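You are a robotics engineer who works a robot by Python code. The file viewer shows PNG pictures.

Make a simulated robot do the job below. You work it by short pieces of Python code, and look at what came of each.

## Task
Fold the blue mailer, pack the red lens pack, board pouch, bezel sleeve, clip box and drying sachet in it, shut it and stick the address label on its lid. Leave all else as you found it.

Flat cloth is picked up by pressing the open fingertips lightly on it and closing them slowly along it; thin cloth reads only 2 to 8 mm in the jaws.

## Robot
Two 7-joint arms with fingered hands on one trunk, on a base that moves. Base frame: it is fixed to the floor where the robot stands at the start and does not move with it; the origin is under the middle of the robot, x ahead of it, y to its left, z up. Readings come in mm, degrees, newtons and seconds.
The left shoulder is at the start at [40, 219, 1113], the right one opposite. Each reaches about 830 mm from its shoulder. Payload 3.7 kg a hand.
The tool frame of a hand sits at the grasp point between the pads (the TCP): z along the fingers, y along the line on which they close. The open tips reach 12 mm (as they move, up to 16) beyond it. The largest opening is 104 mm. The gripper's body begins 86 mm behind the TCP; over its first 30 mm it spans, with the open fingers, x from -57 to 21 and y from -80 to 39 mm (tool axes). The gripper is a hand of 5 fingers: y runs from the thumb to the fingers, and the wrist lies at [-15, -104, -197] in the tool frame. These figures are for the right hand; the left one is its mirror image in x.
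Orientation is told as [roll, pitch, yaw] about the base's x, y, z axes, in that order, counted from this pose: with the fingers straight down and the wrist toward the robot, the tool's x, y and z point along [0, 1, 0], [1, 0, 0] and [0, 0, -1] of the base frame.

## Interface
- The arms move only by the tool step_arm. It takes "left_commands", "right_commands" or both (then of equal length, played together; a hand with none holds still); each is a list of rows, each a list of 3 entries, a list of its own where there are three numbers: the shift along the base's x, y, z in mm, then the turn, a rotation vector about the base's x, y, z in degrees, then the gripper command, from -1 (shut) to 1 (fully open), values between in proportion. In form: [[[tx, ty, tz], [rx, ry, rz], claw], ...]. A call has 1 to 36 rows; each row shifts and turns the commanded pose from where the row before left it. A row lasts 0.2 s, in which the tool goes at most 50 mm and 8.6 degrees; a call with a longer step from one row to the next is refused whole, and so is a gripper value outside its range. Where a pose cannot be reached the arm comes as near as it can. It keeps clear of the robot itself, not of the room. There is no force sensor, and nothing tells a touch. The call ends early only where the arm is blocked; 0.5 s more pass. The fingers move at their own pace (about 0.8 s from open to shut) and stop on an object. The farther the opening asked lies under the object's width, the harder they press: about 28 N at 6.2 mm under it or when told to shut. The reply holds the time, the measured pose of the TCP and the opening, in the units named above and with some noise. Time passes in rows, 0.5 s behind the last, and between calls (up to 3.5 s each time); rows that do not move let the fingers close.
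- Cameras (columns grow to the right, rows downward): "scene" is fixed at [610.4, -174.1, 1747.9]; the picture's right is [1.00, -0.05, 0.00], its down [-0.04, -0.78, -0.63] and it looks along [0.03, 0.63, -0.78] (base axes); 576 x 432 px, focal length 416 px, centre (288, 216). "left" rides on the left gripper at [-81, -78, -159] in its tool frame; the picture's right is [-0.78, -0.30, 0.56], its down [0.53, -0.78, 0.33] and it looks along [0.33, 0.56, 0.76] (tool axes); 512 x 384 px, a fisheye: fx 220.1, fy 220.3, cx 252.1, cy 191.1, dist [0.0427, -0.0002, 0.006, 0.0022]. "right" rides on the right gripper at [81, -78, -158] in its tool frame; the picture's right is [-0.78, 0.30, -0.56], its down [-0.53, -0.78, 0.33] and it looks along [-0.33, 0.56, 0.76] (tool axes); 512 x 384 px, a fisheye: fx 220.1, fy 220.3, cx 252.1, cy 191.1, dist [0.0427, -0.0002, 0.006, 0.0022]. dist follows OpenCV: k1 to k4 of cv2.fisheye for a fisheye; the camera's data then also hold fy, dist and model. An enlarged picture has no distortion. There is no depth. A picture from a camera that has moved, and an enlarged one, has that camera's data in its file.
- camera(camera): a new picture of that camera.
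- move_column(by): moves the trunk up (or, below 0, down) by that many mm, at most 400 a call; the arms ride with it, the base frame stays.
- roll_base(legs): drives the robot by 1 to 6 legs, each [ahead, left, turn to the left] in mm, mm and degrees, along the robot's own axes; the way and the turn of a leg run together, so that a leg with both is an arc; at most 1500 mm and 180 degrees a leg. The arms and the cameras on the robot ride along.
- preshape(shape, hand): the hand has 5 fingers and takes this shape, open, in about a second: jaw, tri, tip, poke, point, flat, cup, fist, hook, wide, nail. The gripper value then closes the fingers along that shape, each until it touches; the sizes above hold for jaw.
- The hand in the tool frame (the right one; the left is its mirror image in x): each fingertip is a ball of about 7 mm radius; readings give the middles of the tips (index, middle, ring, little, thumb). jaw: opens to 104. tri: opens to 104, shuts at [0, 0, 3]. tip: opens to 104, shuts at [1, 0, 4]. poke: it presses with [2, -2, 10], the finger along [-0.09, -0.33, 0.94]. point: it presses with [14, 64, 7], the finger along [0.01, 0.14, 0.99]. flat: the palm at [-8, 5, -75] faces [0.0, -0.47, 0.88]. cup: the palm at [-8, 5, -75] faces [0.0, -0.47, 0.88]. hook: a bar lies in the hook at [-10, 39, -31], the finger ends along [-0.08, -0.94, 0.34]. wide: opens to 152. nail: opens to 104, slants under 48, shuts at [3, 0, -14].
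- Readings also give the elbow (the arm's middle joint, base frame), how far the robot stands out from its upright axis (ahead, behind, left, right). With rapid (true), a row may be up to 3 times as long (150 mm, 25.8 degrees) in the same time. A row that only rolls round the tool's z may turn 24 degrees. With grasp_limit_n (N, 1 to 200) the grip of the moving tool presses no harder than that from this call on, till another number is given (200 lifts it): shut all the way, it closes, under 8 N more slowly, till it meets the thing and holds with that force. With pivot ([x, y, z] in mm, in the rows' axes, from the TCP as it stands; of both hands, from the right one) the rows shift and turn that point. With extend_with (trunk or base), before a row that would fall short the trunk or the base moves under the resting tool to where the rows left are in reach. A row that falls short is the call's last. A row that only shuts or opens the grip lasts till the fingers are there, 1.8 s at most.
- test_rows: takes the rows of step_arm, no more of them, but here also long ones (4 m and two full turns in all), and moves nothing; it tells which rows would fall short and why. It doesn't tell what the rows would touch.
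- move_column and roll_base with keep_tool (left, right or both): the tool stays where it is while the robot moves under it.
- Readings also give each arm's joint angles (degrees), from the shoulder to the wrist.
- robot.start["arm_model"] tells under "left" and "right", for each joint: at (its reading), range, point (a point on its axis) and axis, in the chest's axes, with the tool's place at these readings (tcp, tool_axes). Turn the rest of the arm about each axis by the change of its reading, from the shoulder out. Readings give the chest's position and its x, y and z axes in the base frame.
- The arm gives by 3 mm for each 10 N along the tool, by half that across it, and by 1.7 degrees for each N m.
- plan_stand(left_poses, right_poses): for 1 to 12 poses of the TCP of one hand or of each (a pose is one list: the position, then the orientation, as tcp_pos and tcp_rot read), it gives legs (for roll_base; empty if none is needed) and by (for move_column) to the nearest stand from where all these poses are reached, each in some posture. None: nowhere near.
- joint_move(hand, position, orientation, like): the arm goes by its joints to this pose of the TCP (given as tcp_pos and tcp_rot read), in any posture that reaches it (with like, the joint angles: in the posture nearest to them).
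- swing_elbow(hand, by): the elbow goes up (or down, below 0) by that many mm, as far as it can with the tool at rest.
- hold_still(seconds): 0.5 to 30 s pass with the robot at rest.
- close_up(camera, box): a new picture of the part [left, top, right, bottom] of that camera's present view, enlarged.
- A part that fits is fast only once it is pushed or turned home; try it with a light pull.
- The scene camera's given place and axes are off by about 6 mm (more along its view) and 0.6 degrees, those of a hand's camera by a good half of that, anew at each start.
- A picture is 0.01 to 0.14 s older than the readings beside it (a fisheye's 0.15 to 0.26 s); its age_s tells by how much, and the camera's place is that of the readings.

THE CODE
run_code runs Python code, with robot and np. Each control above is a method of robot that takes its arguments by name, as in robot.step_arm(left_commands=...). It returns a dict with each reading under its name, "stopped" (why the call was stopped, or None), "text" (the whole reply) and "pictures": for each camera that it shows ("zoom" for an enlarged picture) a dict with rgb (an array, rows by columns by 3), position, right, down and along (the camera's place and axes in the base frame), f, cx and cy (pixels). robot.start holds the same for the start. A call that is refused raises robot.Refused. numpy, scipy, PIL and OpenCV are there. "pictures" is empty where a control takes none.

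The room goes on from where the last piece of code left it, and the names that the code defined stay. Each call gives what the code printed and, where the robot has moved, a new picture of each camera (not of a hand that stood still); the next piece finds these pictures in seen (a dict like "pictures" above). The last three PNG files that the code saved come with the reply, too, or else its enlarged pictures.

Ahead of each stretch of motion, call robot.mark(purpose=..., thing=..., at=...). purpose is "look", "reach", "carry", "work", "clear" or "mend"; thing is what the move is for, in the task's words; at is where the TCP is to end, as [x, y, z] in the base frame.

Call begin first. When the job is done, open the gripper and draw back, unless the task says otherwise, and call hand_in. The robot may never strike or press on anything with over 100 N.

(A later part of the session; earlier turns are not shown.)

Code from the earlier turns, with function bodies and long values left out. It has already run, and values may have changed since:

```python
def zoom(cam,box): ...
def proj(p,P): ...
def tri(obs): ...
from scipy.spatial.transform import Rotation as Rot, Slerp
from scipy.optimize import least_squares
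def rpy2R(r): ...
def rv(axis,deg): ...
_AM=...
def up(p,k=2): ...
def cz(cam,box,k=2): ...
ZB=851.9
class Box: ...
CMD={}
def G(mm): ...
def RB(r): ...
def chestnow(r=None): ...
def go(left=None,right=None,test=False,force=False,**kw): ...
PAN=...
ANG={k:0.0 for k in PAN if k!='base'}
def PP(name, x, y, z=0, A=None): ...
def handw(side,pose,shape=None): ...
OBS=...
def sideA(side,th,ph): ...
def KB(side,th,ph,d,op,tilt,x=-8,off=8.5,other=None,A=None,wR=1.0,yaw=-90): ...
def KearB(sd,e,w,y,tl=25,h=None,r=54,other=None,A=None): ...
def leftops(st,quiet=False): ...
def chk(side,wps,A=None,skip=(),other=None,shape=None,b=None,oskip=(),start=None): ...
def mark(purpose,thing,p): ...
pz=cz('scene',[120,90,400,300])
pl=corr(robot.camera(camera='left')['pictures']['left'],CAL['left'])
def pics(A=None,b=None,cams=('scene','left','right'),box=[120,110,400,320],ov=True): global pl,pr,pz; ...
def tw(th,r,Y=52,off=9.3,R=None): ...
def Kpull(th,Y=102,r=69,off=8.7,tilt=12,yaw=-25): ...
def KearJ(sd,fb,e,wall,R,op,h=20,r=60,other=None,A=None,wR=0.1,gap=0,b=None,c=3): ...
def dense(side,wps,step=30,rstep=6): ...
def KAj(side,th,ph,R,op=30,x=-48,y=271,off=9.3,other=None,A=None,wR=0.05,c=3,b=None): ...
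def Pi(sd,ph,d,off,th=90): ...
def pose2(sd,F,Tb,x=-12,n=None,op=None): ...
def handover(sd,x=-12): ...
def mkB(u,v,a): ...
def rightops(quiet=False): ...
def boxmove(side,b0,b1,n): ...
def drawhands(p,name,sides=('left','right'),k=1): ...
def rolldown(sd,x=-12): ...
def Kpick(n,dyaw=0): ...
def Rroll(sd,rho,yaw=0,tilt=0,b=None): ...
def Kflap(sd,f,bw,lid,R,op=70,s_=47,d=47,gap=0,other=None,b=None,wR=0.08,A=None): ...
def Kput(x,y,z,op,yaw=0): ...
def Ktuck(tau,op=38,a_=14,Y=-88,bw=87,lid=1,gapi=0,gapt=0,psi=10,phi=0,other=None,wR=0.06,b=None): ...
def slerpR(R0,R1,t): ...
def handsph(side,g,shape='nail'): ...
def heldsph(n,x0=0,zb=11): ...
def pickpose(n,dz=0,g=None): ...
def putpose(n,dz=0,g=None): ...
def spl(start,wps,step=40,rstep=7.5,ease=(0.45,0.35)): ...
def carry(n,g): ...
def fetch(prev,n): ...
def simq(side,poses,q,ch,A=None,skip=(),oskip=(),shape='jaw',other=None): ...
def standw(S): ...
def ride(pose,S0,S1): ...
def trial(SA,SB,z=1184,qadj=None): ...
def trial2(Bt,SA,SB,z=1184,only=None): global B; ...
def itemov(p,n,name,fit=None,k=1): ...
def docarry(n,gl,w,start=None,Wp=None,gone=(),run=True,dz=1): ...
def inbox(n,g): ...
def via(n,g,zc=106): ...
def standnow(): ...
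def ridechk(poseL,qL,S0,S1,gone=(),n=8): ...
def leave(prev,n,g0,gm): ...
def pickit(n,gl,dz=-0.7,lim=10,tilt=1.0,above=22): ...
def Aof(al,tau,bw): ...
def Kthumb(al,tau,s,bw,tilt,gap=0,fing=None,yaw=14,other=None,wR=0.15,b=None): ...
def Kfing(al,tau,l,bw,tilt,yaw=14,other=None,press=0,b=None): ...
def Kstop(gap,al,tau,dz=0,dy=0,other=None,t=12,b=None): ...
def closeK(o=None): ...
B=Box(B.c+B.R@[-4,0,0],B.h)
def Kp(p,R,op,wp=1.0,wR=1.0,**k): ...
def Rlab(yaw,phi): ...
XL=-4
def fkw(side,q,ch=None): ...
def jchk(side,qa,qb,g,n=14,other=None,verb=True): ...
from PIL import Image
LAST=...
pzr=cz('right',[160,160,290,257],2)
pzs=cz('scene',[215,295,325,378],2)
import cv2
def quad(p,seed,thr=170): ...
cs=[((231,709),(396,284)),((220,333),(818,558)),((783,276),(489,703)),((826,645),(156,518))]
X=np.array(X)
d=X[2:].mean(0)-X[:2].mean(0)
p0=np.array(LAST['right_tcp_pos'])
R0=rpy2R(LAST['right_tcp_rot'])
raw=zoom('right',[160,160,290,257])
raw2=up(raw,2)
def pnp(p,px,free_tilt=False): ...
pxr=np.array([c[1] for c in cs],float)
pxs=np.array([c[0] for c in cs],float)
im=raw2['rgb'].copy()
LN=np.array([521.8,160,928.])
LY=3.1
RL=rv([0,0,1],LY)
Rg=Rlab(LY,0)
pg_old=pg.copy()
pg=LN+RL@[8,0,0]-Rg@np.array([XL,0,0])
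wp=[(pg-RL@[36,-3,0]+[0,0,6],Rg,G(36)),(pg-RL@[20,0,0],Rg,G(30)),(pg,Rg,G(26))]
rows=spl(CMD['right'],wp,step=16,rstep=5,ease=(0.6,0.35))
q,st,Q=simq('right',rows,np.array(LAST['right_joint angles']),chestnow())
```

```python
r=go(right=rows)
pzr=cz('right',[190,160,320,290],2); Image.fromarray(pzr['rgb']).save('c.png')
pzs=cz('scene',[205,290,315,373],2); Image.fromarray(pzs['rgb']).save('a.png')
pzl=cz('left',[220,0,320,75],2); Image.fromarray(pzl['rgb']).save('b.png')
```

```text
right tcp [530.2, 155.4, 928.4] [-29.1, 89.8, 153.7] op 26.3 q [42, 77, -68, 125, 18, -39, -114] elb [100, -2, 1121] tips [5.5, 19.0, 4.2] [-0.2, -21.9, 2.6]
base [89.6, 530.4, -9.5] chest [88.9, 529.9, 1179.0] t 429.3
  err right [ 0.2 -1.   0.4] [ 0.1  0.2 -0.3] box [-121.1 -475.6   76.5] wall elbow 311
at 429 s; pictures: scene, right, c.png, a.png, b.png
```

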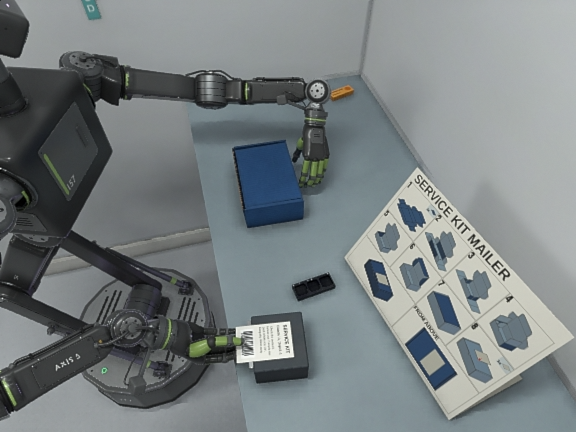

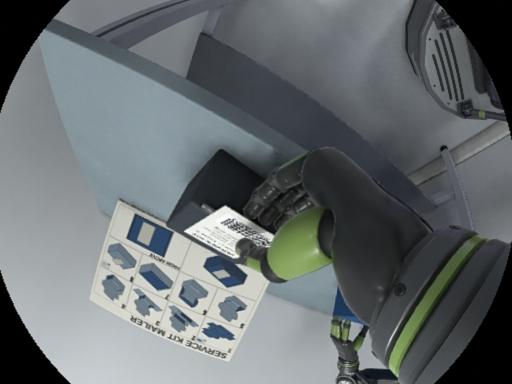

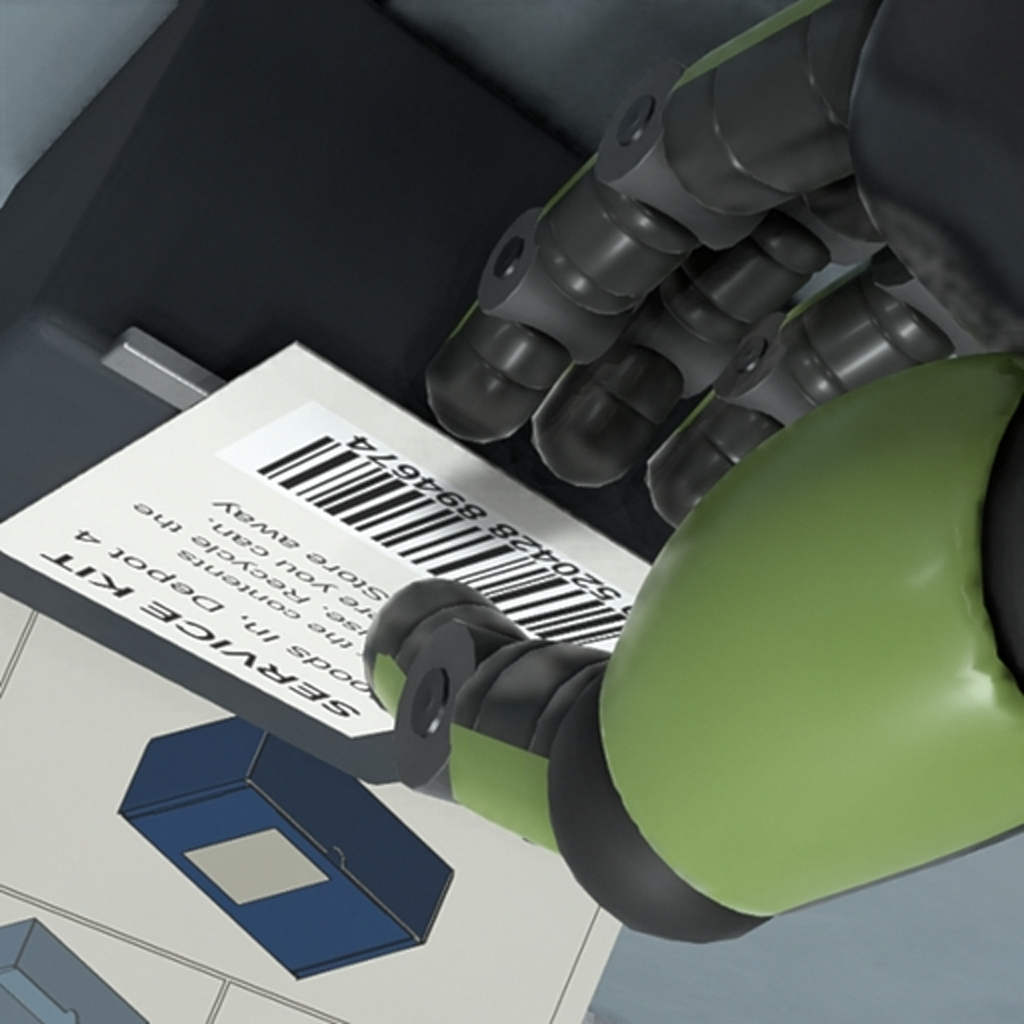

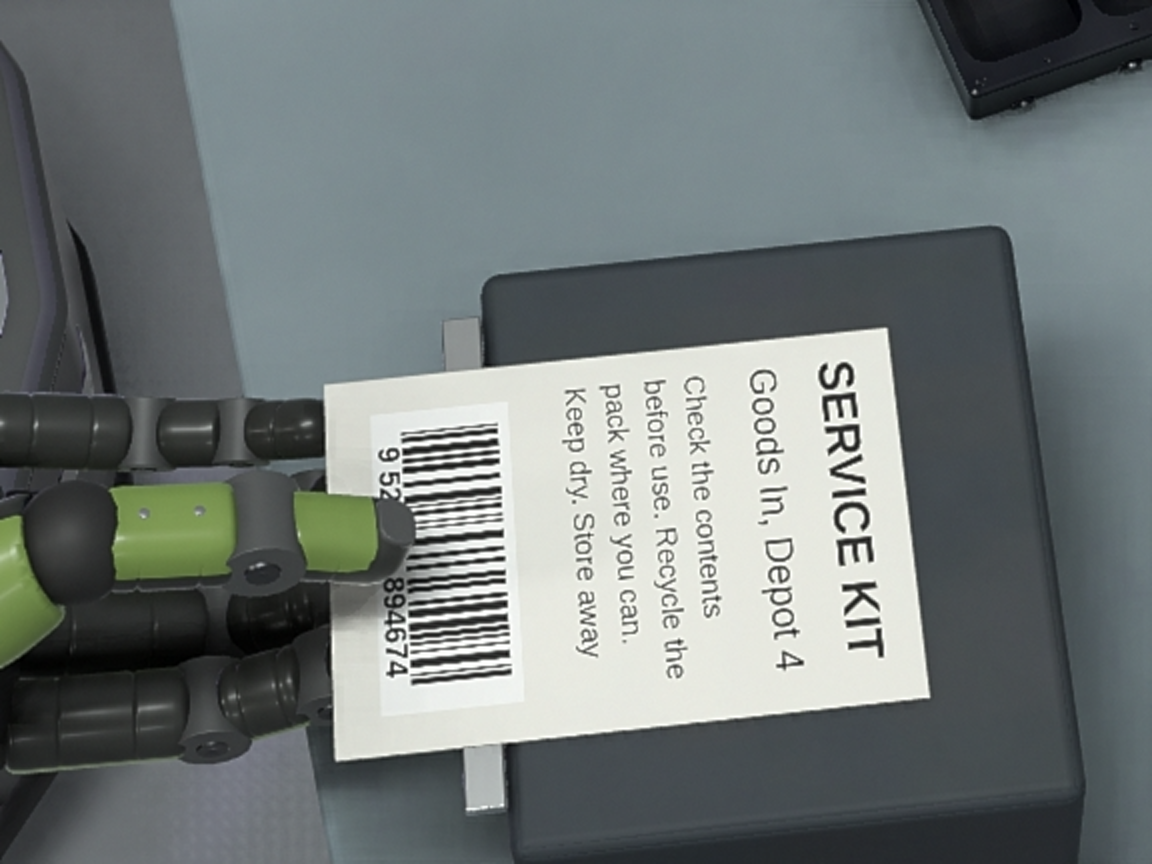

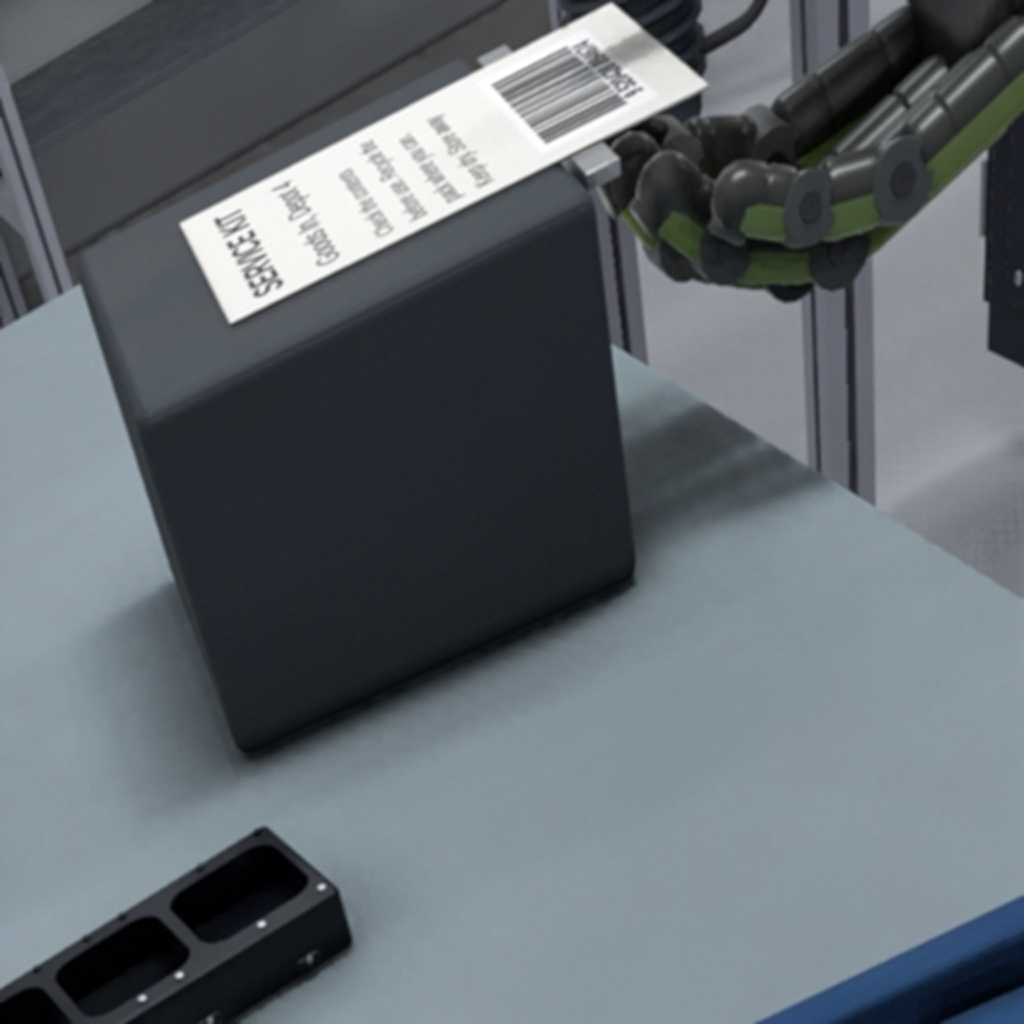

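```python
r=go(right=[(None,None,G(14),1),(None,None,G(5),1),(None,None,-1,1),(None,None,-1,1)])
print(r['right_fingertips'])
pzr=cz('right',[190,160,320,290],2); Image.fromarray(pzr['rgb']).save('c.png')
pzs=cz('scene',[205,290,315,373],2); Image.fromarray(pzs['rgb']).save('a.png')
pzl=cz('left',[220,0,320,75],2); Image.fromarray(pzl['rgb']).save('b.png')
```

```text
right tcp [529.7, 155.6, 928.7] [-8.9, 89.8, 174.0] op 0.0 q [42, 78, -68, 125, 18, -39, -114] elb [100, -2, 1121] tips [6.4, 5.1, 4.1] [0.7, -4.1, 2.3]
base [89.6, 530.4, -9.5] chest [88.7, 530.1, 1179.0] t 432.0
  err right [-0.3 -0.8  0.7] [ 0.   0.2 -0.2] box [-121.5 -475.3   76.8] wall elbow 311
[[6.4, 5.1, 4.1], [-11.4, 3.8, 2.5], [-27.6, 0.7, 0.4], [-42.8, 2.6, -11.7], [0.7, -4.1, 2.3]]
at 432 s; pictures: scene, right, c.png, a.png, b.png
```

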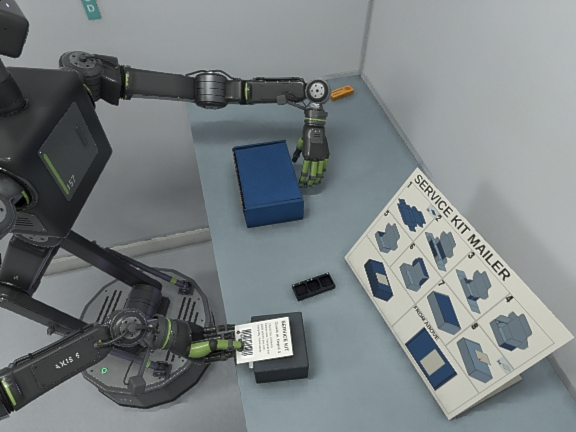

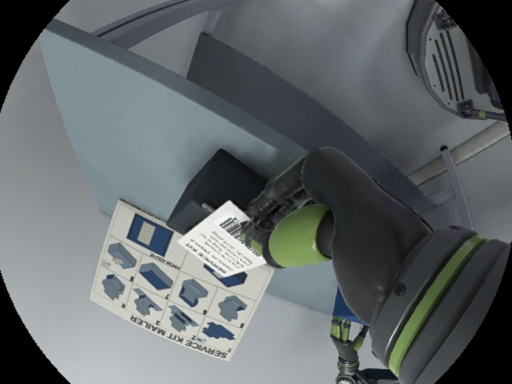

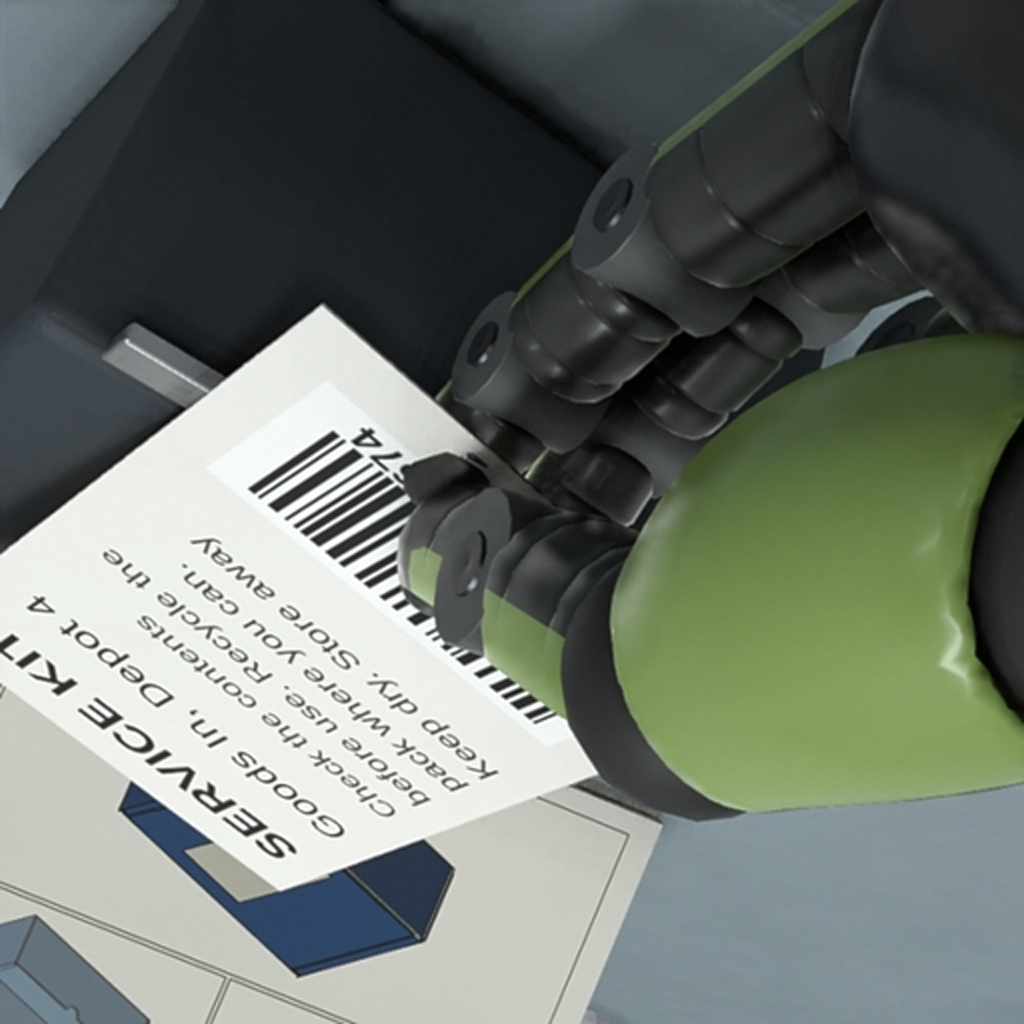

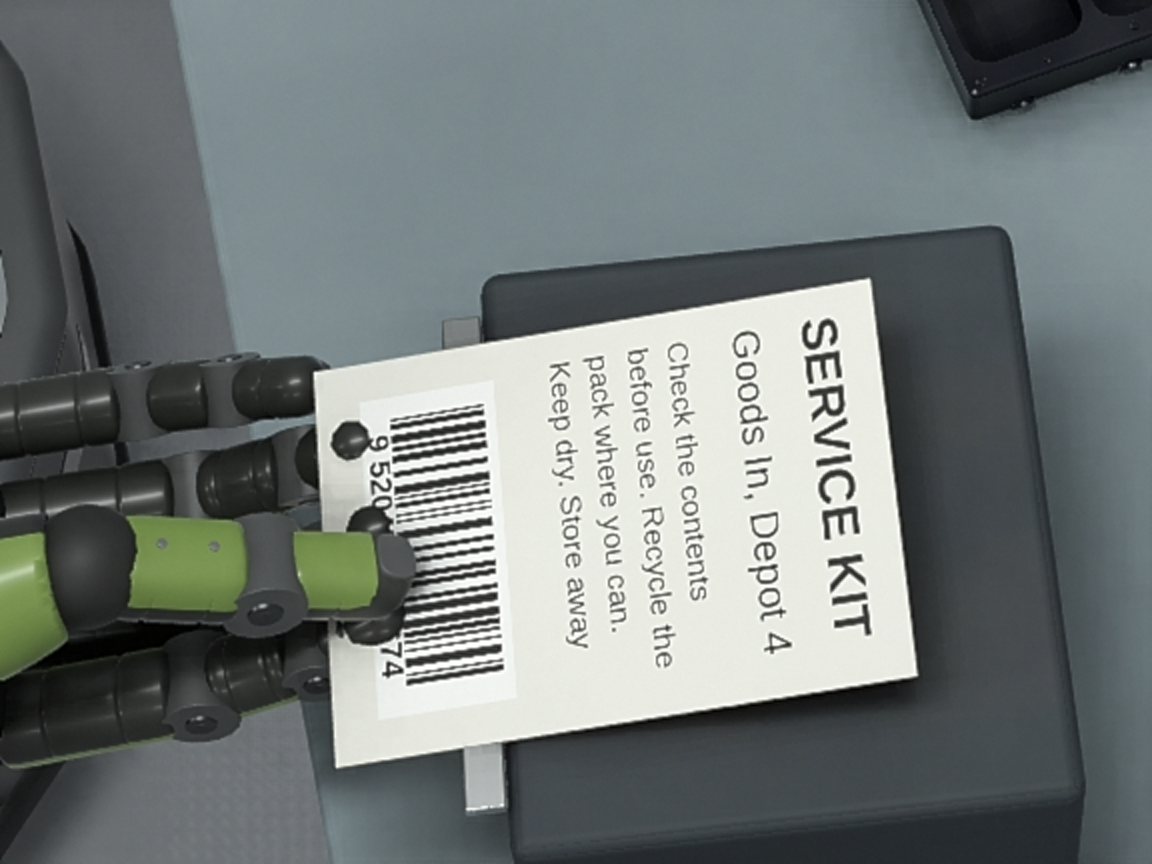

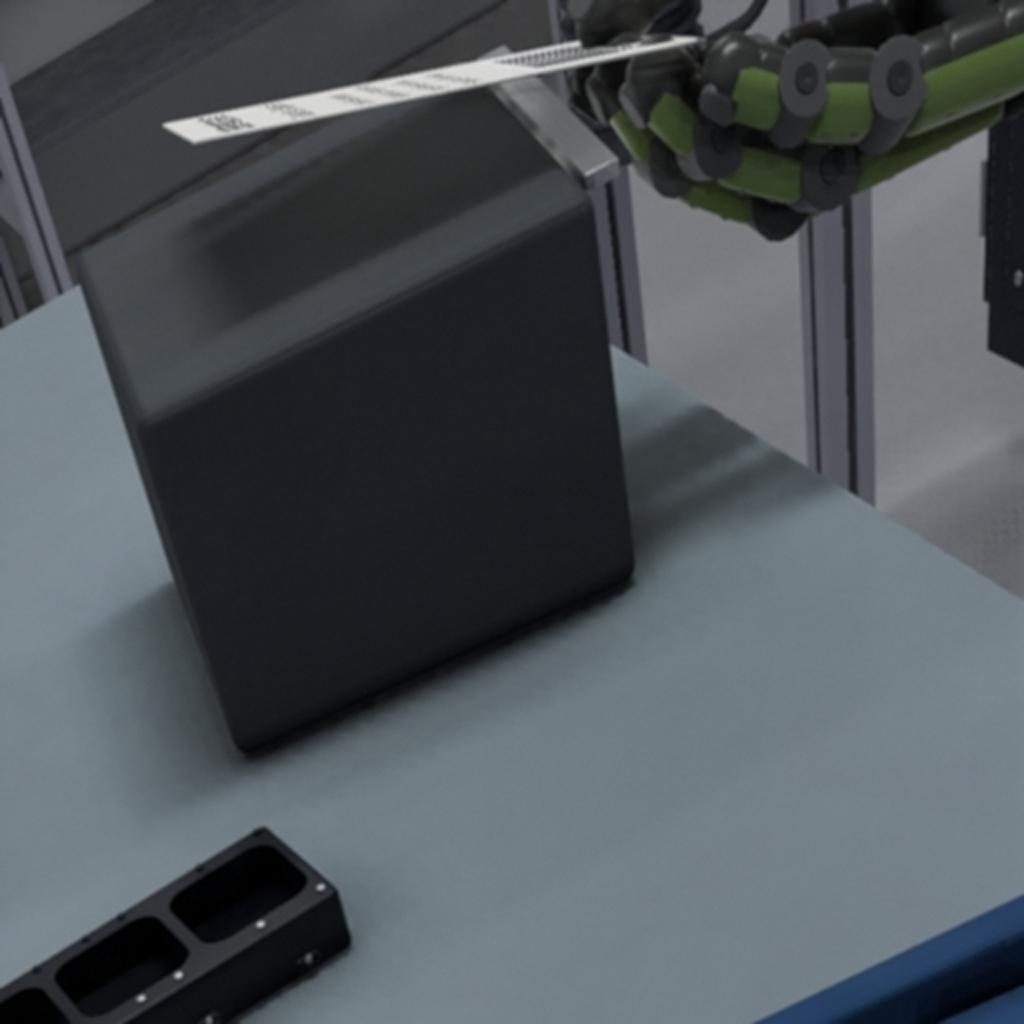

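```python
LOC=np.array([[0,-37.7,0],[0,37.7,0],[113.6,37.7,0],[113.6,-37.7,0]])
def labfit(obs,x0,R0_):
    def mk(x): return x0+x[:3],Rot.from_rotvec(np.radians(x[3:])).as_matrix()@R0_
    def f(x):
        c,R=mk(x); return np.concatenate([(proj(p,c+R@LOC[i]+off)-[u,v])*w for p,i,u,v,off,w in obs])
    s=least_squares(f,np.zeros(6)); c,R=mk(s.x); print('res',s.fun.round(0).reshape(-1,2).tolist()); return c,R
oS=np.array([0.8,-3.3,0.2]); oR=np.array([0.7,3.6,1.6])
obs=[(pzs,0,336,768,oS,1),(pzs,1,314,373,oS,1),(pzs,2,870,279,oS,1),(pzs,3,917,676,oS,1),(pzr,0,323,305,oR,1),(pzr,2,281,890,oR,1)]
c,R=labfit(obs,LN,RL); print(c,Rot.from_matrix(R).as_euler('xyz',degrees=True))
print([proj(pzl,c+R@l).round() for l in LOC])
p0=np.array(LAST['right_tcp_pos']); R0=rpy2R(LAST['right_tcp_rot'])
cT=R0.T@(c-p0); RT=R0.T@R; print('tool',cT,RT.round(3))
for t in LAST['right_fingertips']: print((RT.T@(np.array(t)-cT)).round(1))
```

```text
res [[2.0, 7.0], [1.0, 7.0], [4.0, 8.0], [4.0, 8.0], [7.0, 7.0], [11.0, 9.0]]
[521.3 158.6 928.6] [ 10.  -11.2   1.8]
[array([612.,  32.]), array([704.,  29.]), array([193., 133.]), array([160., 124.])]
tool [-3.4  0.1 -8.2] [[ 0.  -1.   0.2]
 [-0.2 -0.2 -1. ]
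 [ 1.  -0.  -0.2]]
[ 11.3 -10.7  -5.6]
[ 9.6  7.  -7. ]
[ 7.9 23.6 -6.4]
[-4.6 38.4 -8.4]
[11.2 -3.5  2.7]
at 432 s; pictures: none, as the robot has not moved
```

```python
pzr=cz('right',[170,160,310,300],2); Image.fromarray(pzr['rgb']).save('c.png')
pzs=cz('scene',[205,290,315,373],2); Image.fromarray(pzs['rgb']).save('a.png')
print(_AM['right'][3])
print(B.c,B.h,{k:round(v,1) for k,v in ANG.items()})
```

```text
[[ -66.  170.]
 [ -23.  147.]
 [-147.  147.]
 [   2.  144.]
 [-164.  164.]
 [-115.  115.]
 [-172.  172.]]
[598.7 641.3 851.9] 6.257033588836844 {'fw': 85.7, 'bw': 90, 'lid': 91, 'tuck': 90, 'eFL': 90, 'eBL': 90, 'lfL': np.float64(94.9), 'sL': 90, 'bL': 90, 'iL': 90, 'eFR': 90, 'eBR': 90, 'lfR': 94, 'sR': 90, 'bR': 90, 'iR': 90}
at 432 s; pictures: c.png, a.png
```

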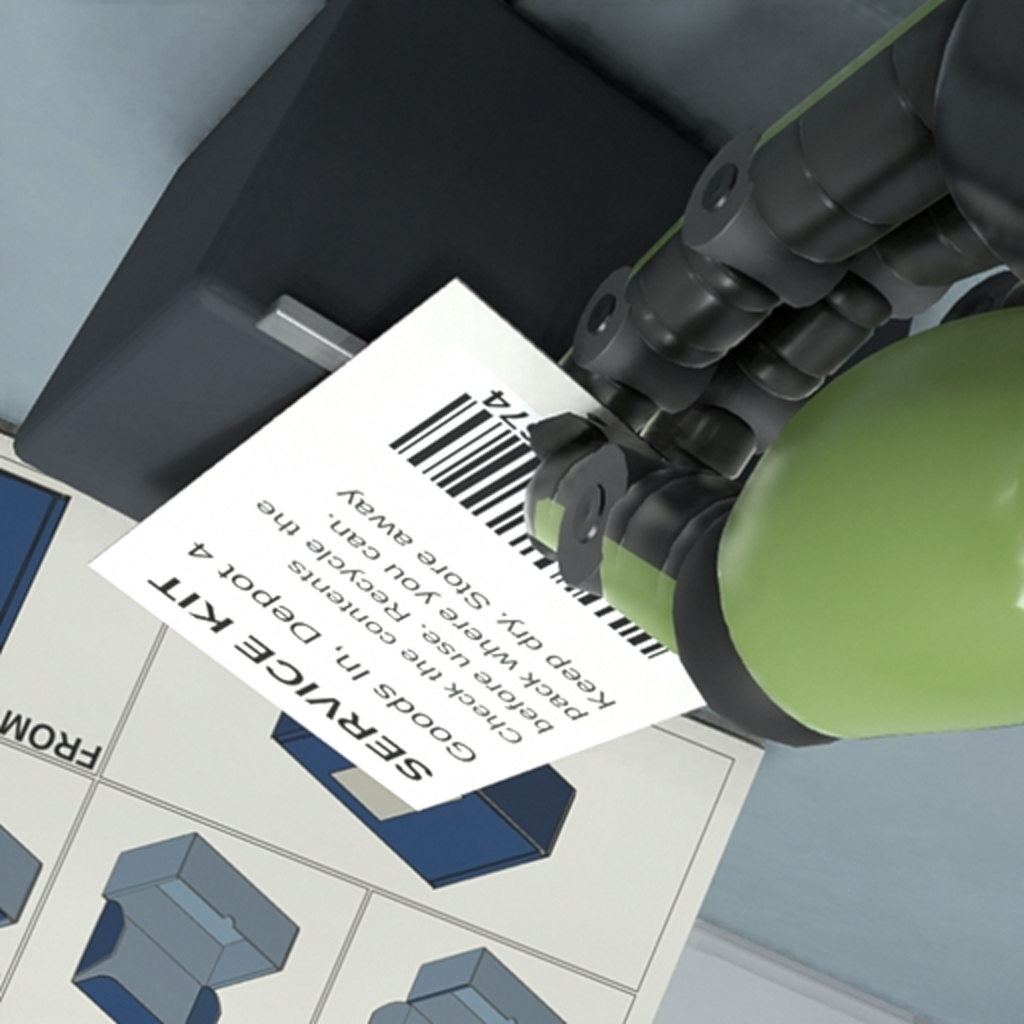

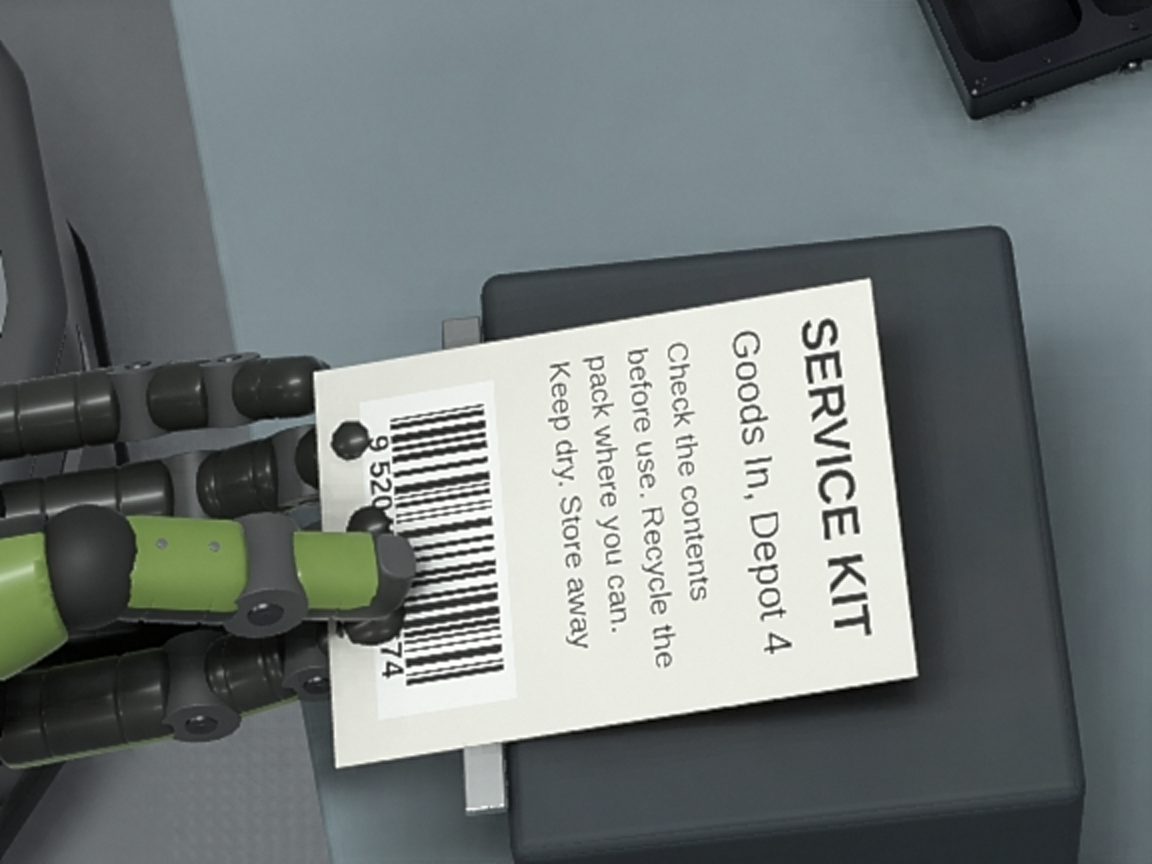

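```python
pics(box=[205,125,345,230],cams=('scene','left'))
for k in ['lid','fw','bw','sL','bL','sR','bR']: print(k,PAN[k][3],[PP(k,x,y,0,None).round(1).tolist() for x,y in PAN[k][3]])
```

```text
lid [(154.5, 110), (303.5, 110), (303.5, -110), (154.5, -110)] [[76.5, 110.0, 75.0], [-72.5, 110.0, 72.4], [-72.5, -110.0, 72.4], [76.5, -110.0, 75.0]]
fw [(-76.5, 118), (-154.3, 118), (-154.3, 11.3), (-143.5, 0), (-154.3, -11.3), (-154.3, -118), (-76.5, -118)] [[-75.0, 118.0, -1.4], [-80.8, 118.0, 76.2], [-80.8, 11.3, 76.2], [-80.0, 0.0, 65.4], [-80.8, -11.3, 76.2], [-80.8, -118.0, 76.2], [-75.0, -118.0, -1.4]]
bw [(76.5, 118), (154.5, 118), (154.5, -118), (76.5, -118)] [[75.0, 118.0, -1.5], [75.0, 118.0, 76.5], [75.0, -118.0, 76.5], [75.0, -118.0, -1.5]]
sL [(-78, 120.5), (-78, 199.3), (78, 199.3), (78, 120.5)] [[-78.0, 119.0, -1.5], [-78.0, 119.0, 77.3], [78.0, 119.0, 77.3], [78.0, 119.0, -1.5]]
bL [(-73.5, 199.3), (-73.5, 205.3), (73.5, 205.3), (73.5, 199.3)] [[-73.5, 120.5, 75.8], [-73.5, 114.5, 75.8], [73.5, 114.5, 75.8], [73.5, 120.5, 75.8]]
sR [(-78, -120.5), (-78, -199.3), (78, -199.3), (78, -120.5)] [[-78.0, -119.0, -1.5], [-78.0, -119.0, 77.3], [78.0, -119.0, 77.3], [78.0, -119.0, -1.5]]
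bR [(-73.5, -199.3), (-73.5, -205.3), (73.5, -205.3), (73.5, -199.3)] [[-73.5, -120.5, 75.8], [-73.5, -114.5, 75.8], [73.5, -114.5, 75.8], [73.5, -120.5, 75.8]]
at 432 s; pictures: a.png, b.png
```

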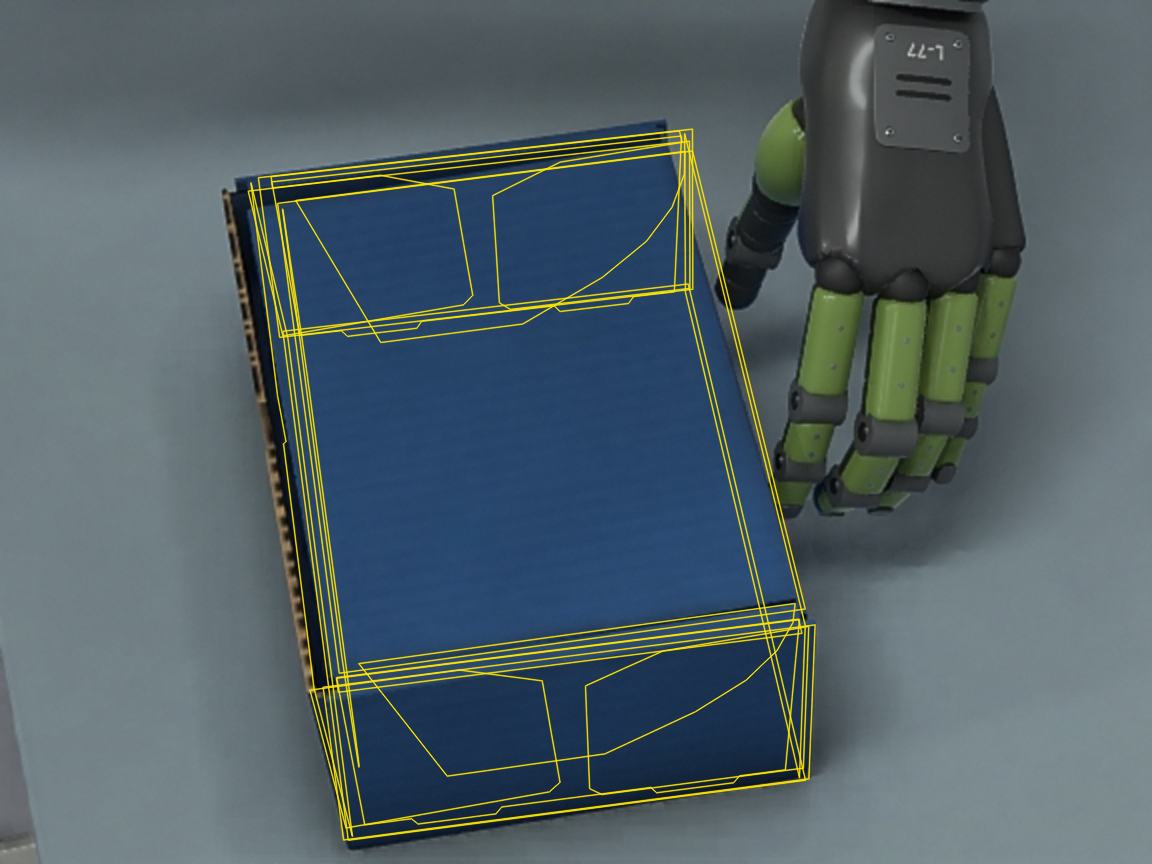

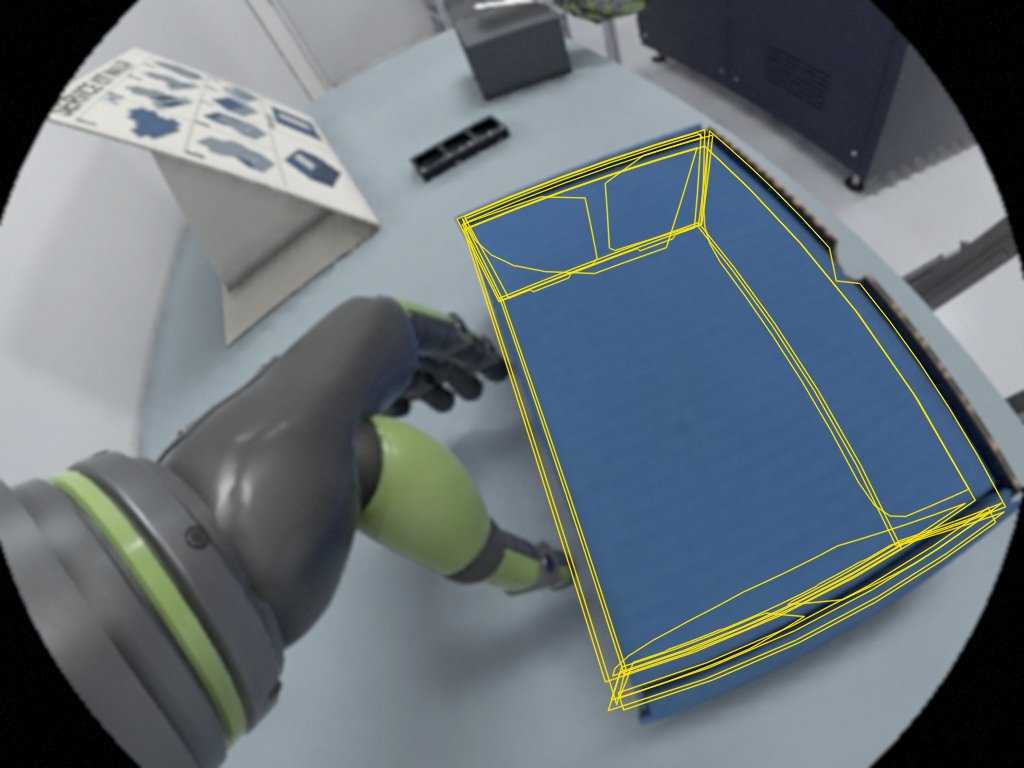

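```python
pics(box=[205,125,345,230],cams=('scene','left'),ov=False)
im=pz['rgb'].astype(float); Image.fromarray(np.clip(255*(im/255)**0.65,0,255).astype(np.uint8)).save('a.png')
```

```text
at 432 s; pictures: b.png, a.png
```

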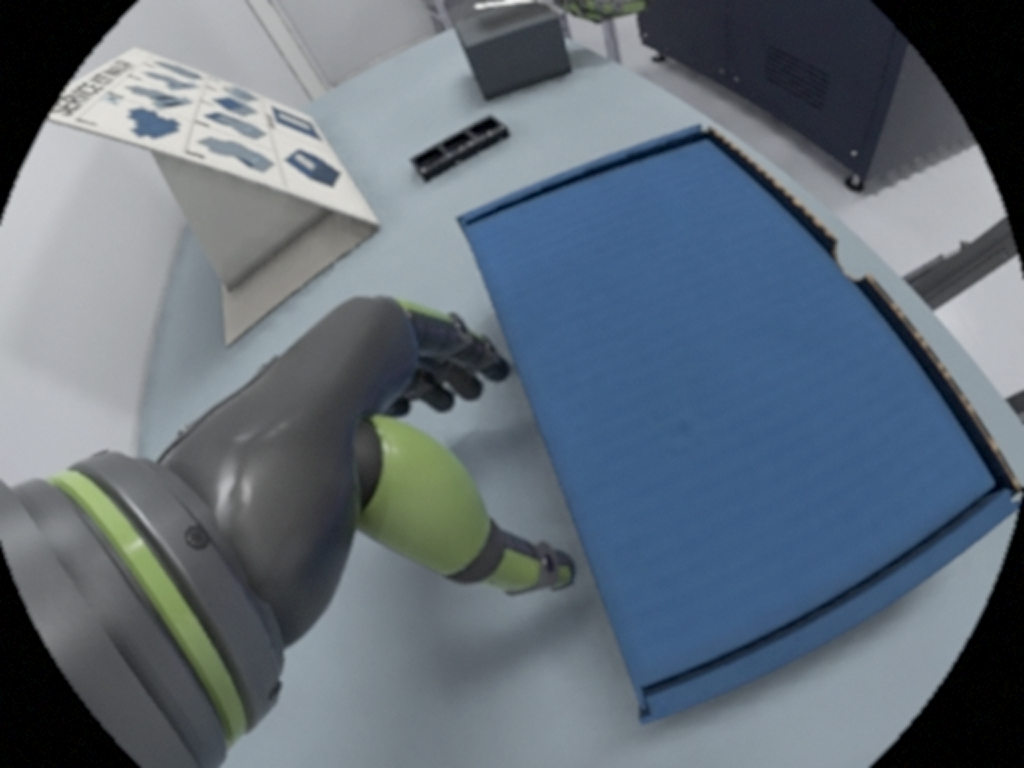

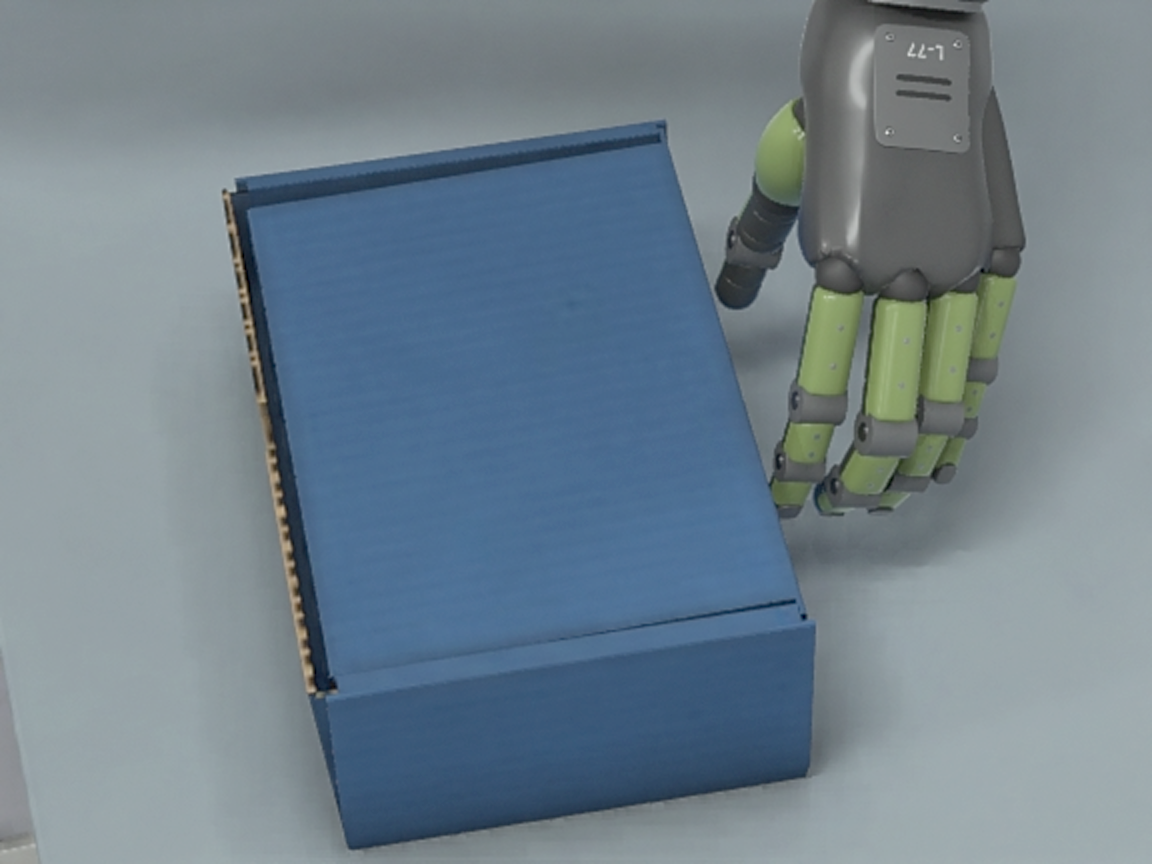

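```python
def boxfit(oS_,oL_):
    def mk(x): return Box([x[0],x[1],ZB],x[2])
    def P(x,k):
        ht,zf,zb,lf=x[3:7]
        return {'FRt':[-78,-122,ht],'BRt':[78,-122,ht],'FRb':[-78,-122,-3],'BRb':[78,-122,-3],'FLt':[-78,122,ht],'BLt':[78,122,ht],'lFL':[lf,110,zf],'lFR':[lf,-110,zf],'lBL':[78,110,zb],'lBR':[78,-110,zb]}[k]
    def f(x):
        b=mk(x); return np.concatenate([(proj(pz,b.w(P(x,k)))-np.array(u))*0.5 for k,u in oS_.items()]+[(proj(pl,b.w(P(x,k))+x[7:10])*2+0.5-np.array(u))*0.5 for k,u in oL_.items()]+[x[7:10]*0.5])
    s=least_squares(f,[*B.c[:2],B.h,78.8,76,78,-75.5,0,0,0]); print(s.x.round(1),(s.fun*2).round().astype(int).tolist()); return mk(s.x),s.x
b1,x1=boxfit({'FRt':(327,700),'BRt':(816,626),'FRb':(349,850),'BRb':(808,774),'FLt':(235,178),'BLt':(666,120),'lFL':(248,209),'lBL':(667,142),'lFR':(334,676),'lBR':(800,601)},
 {'BLt':(642,722),'BRt':(457,218),'FRt':(700,125),'lFL':(997,486),'lFR':(708,137)})
```

```text
[594.3 643.2   8.4  75.1  72.   74.  -74.4  -0.4  -0.7   3.2] [-1, 0, -2, -2, -3, 0, 0, 2, -1, 2, -1, 1, 1, -1, 4, 3, -1, -1, 6, -3, 1, 2, 0, 1, 1, 0, -2, -3, -1, 3, 0, -1, 3]
at 432 s; pictures: none, as the robot has not moved
```

```python
B=b1; ANG['lid']=90.7
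obs=[(pzs,0,336,768,oS,1),(pzs,1,314,373,oS,1),(pzs,2,870,279,oS,1),(pzs,3,917,676,oS,1),(pzr,0,457,279,oR,1),(pzr,2,421,810,oR,1),(pzr,3,88,566,oR,1)]
oS2=np.array([0.8,-3.3,0.2]); 
c,R=labfit(obs,LN,RL); print(c,Rot.from_matrix(R).as_euler('xyz',degrees=True))
c_,R_=labfit(obs[:4],LN,RL); print(c_,Rot.from_matrix(R_).as_euler('xyz',degrees=True))
cT=R0.T@(c-p0); RT=R0.T@R
ZL=77.5
def place(th,far=(56.3,-20,ZL),roll=0,dyaw=0):
    Rl=B.R@rv([0,0,1],dyaw)@rv([0,1,0],th)@rv([1,0,0],roll); cn=B.w(far)-Rl@[113.6,0,0]
    Rh=Rl@RT.T; return cn-Rh@cT,Rh
ch=chestnow(); q0=np.array(LAST['right_joint angles'])
for th in (10,12,14,16,18):
    ph,Rh=place(th)
    path=[(pg+[-4,10,40],Rg,-1),((pg+ph)/2+[25,0,55],slerpR(Rg,Rh,.5),-1),(ph+[0,-15,30],Rh,-1),(ph,Rh,-1)]
    rows=spl(CMD['right'],path); q,st,Q=simq('right',rows,q0,ch); out=[]
    for g in (-1,G(10)):
        n,C,rad=handw('right',(ph,Rh,g),'jaw'); L=np.array([B.l(x) for x in C]); zz=np.where(L[:,0]>-72,L[:,2]-rad-76,999); i=zz.argmin()
        dfw=np.hypot(L[:,0]+81,np.maximum(L[:,2]-78,0))-rad-1.5; j=dfw.argmin(); out.append((n[i],round(zz[i],1),n[j],round(dfw[j],1)))
    print(th,B.l(ph).round(1),q.round(),st,out)
```

```text
res [[0.0, 7.0], [2.0, 8.0], [4.0, 10.0], [3.0, 9.0], [6.0, 7.0], [5.0, 8.0], [9.0, 6.0]]
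[521.3 158.6 928.7] [  9.7 -11.3   1.6]
res [[0.0, -0.0], [-0.0, 0.0], [0.0, -0.0], [-0.0, 0.0]]
[521.  160.1 928.6] [ 10.4 -12.1   1.5]
10 [-47.7 -23.5  94.8] [  65.  -11.  -81.   93.   32. -103. -112.] {'err': 0, 'pan': (-3, 'rdip', 'lid'), 'env': (-2, 'mdip', 'label'), 'trunk': 143, 'wall': 487, 'q4': (93, 134), 'lim': 8, 'oh': 1000.0} [('rdip', np.float64(-3.2), 'ldip', np.float64(-5.0)), ('rdip', np.float64(-6.4), 'ldip', np.float64(-6.2))]
12 [-47.  -23.5  98.4] [  66.  -12.  -81.   91.   35. -103. -113.] {'err': 0, 'pan': (1, 'rdip', 'lid'), 'env': (-2, 'mdip', 'label'), 'trunk': 149, 'wall': 487, 'q4': (91, 134), 'lim': 7, 'oh': 1000.0} [('rdip', np.float64(1.2), 'ldip', np.float64(-0.3)), ('rdip', np.float64(-2.0), 'ldip', np.float64(-2.5))]
14 [-46.2 -23.5 102. ] [  68.  -12.  -80.   90.   38. -104. -113.] {'err': 0, 'pan': (5, 'mpip', 'fw'), 'env': (-2, 'mdip', 'label'), 'trunk': 156, 'wall': 488, 'q4': (90, 134), 'lim': 7, 'oh': 1000.0} [('rdip', np.float64(5.6), 'mpip', np.float64(4.3)), ('rdip', np.float64(2.5), 'ldip', np.float64(2.2))]
16 [-45.3 -23.5 105.6] [  69.  -12.  -79.   89.   41. -104. -114.] {'err': 0, 'pan': (10, 'mpip', 'fw'), 'env': (-2, 'mdip', 'label'), 'trunk': 163, 'wall': 488, 'q4': (89, 134), 'lim': 7, 'oh': 1000.0} [('rdip', np.float64(10.0), 'mpip', np.float64(8.5)), ('rdip', np.float64(6.9), 'ldip', np.float64(7.0))]
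18 [-44.2 -23.5 109.1] [  70.  -13.  -78.   87.   44. -104. -115.] {'err': 0, 'pan': (14, 'rdip', 'lid'), 'env': (-2, 'mdip', 'label'), 'trunk': 170, 'wall': 488, 'q4': (87, 134), 'lim': 7, 'oh': 1000.0} [('rdip', np.float64(14.4), 'mpip', np.float64(13.0)), ('rdip', np.float64(11.3), 'rdip', np.float64(11.0))]
at 432 s; pictures: none, as the robot has not moved
```

```python
OBS.pop('label',None)
ph,Rh=place(15)
R1=slerpR(Rg,Rh,.08)
pathR=[(pg+[-4,2,22],Rg,-1),(pg+[0,45,62],slerpR(Rg,Rh,.2),-1),((pg+ph)/2+[22,0,72],slerpR(Rg,Rh,.6),-1),(ph+[6,-55,48],Rh,-1),(ph+[0,-6,22],Rh,-1),(ph+[0,0,12],Rh,-1)]
rowsR=spl(CMD['right'],pathR,step=36,ease=(0.25,0.2)); q,st,QR=simq('right',rowsR,q0,ch); print(len(rowsR),st); print(QR.round().astype(int))
qL0=np.array(LAST['left_joint angles']); print(B.l(CMD['left'][0]),qL0)
for yaw in (-80,-88,-95):
  for roll in (0,-8,-15):
    RLp=RB([roll,0,yaw-0]) if False else B.R@rv([0,0,1],yaw)@rv([1,0,0],roll)@rpy2R([0,0,0])
    out=[]
    for X in (42,0,-40):
        q,st,_=simq('left',[(B.w([X,-20,89]),RLp,G(30))],qL0,ch); out.append((q.round().astype(int).tolist(),st['err'],st['wall']))
    print(yaw,roll,(B.R.T@RLp[:,2]).round(2),out)
```

```text
16 {'err': 0, 'pan': (19, 'mpip', 'fw'), 'env': (7, 'mb', 'bar'), 'trunk': 159, 'wall': 488, 'q4': (90, 134), 'lim': 7, 'oh': 1000.0}
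[[  42   78  -68  126   19  -40 -115]
 [  46   79  -67  130   25  -44 -118]
 [  52   74  -66  133   35  -56 -124]
 [  57   67  -65  134   39  -67 -125]
 [  60   58  -66  134   40  -77 -124]
 [  63   49  -67  132   41  -85 -123]
 [  66   41  -68  129   41  -91 -121]
 [  68   33  -69  126   42  -96 -119]
 [  70   25  -71  122   43 -100 -117]
 [  71   18  -72  117   45 -104 -116]
 [  73   10  -73  111   47 -106 -116]
 [  74    3  -74  105   48 -107 -115]
 [  74   -3  -75   99   47 -108 -114]
 [  73   -9  -77   94   45 -106 -113]
 [  72  -12  -79   91   44 -104 -112]
 [  72  -12  -80   90   43 -104 -112]]
[94.6 11.4 51. ] [ 66.2  25.3 -38.6  39.1  84.2 -95.9 -59.6]
-80 0 [ 0.  0. -1.] [([50, 39, -35, 90, 77, -82, -30], 0, 225), ([46, 42, -34, 101, 76, -81, -23], 0, 205), ([42, 45, -33, 111, 75, -81, -17], 0, 188)]
-80 -8 [-0.1 -0.  -1. ] [([52, 37, -34, 83, 82, -86, -31], 0, 239), ([47, 40, -33, 95, 82, -85, -24], 0, 216), ([43, 43, -32, 105, 81, -84, -18], 0, 197)]
-80 -15 [-0.2 -0.  -1. ] [([54, 34, -34, 75, 85, -90, -32], 0, 253), ([48, 38, -33, 88, 86, -88, -25], 0, 228), ([44, 41, -31, 99, 86, -87, -19], 0, 207)]
-88 0 [ 0.  0. -1.] [([52, 37, -35, 86, 80, -85, -39], 0, 235), ([47, 41, -34, 98, 80, -84, -33], 0, 213), ([43, 43, -33, 108, 80, -83, -26], 0, 195)]
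-88 -8 [-0.1 -0.  -1. ] [([55, 35, -35, 78, 84, -90, -40], 0, 252), ([49, 38, -34, 90, 85, -89, -33], 0, 228), ([45, 41, -32, 101, 85, -87, -27], 0, 208)]
-88 -15 [-0.3 -0.  -1. ] [([57, 32, -35, 70, 87, -94, -41], 0, 268), ([51, 36, -33, 83, 88, -93, -33], 0, 242), ([46, 39, -32, 95, 89, -91, -27], 0, 220)]
-95 0 [ 0.  0. -1.] [([54, 36, -35, 82, 83, -88, -47], 0, 244), ([48, 39, -34, 94, 83, -87, -40], 0, 222), ([44, 42, -33, 105, 83, -86, -34], 0, 203)]
-95 -8 [-0.1  0.  -1. ] [([57, 33, -36, 73, 86, -93, -47], 0, 264), ([51, 36, -34, 86, 87, -92, -40], 0, 239), ([46, 39, -33, 97, 87, -91, -34], 0, 219)]
-95 -15 [-0.3  0.  -1. ] [([60, 30, -36, 65, 88, -98, -48], 0, 282), ([53, 34, -35, 79, 90, -97, -40], 0, 255), ([48, 37, -33, 91, 91, -95, -33], 0, 233)]
at 432 s; pictures: none, as the robot has not moved
```

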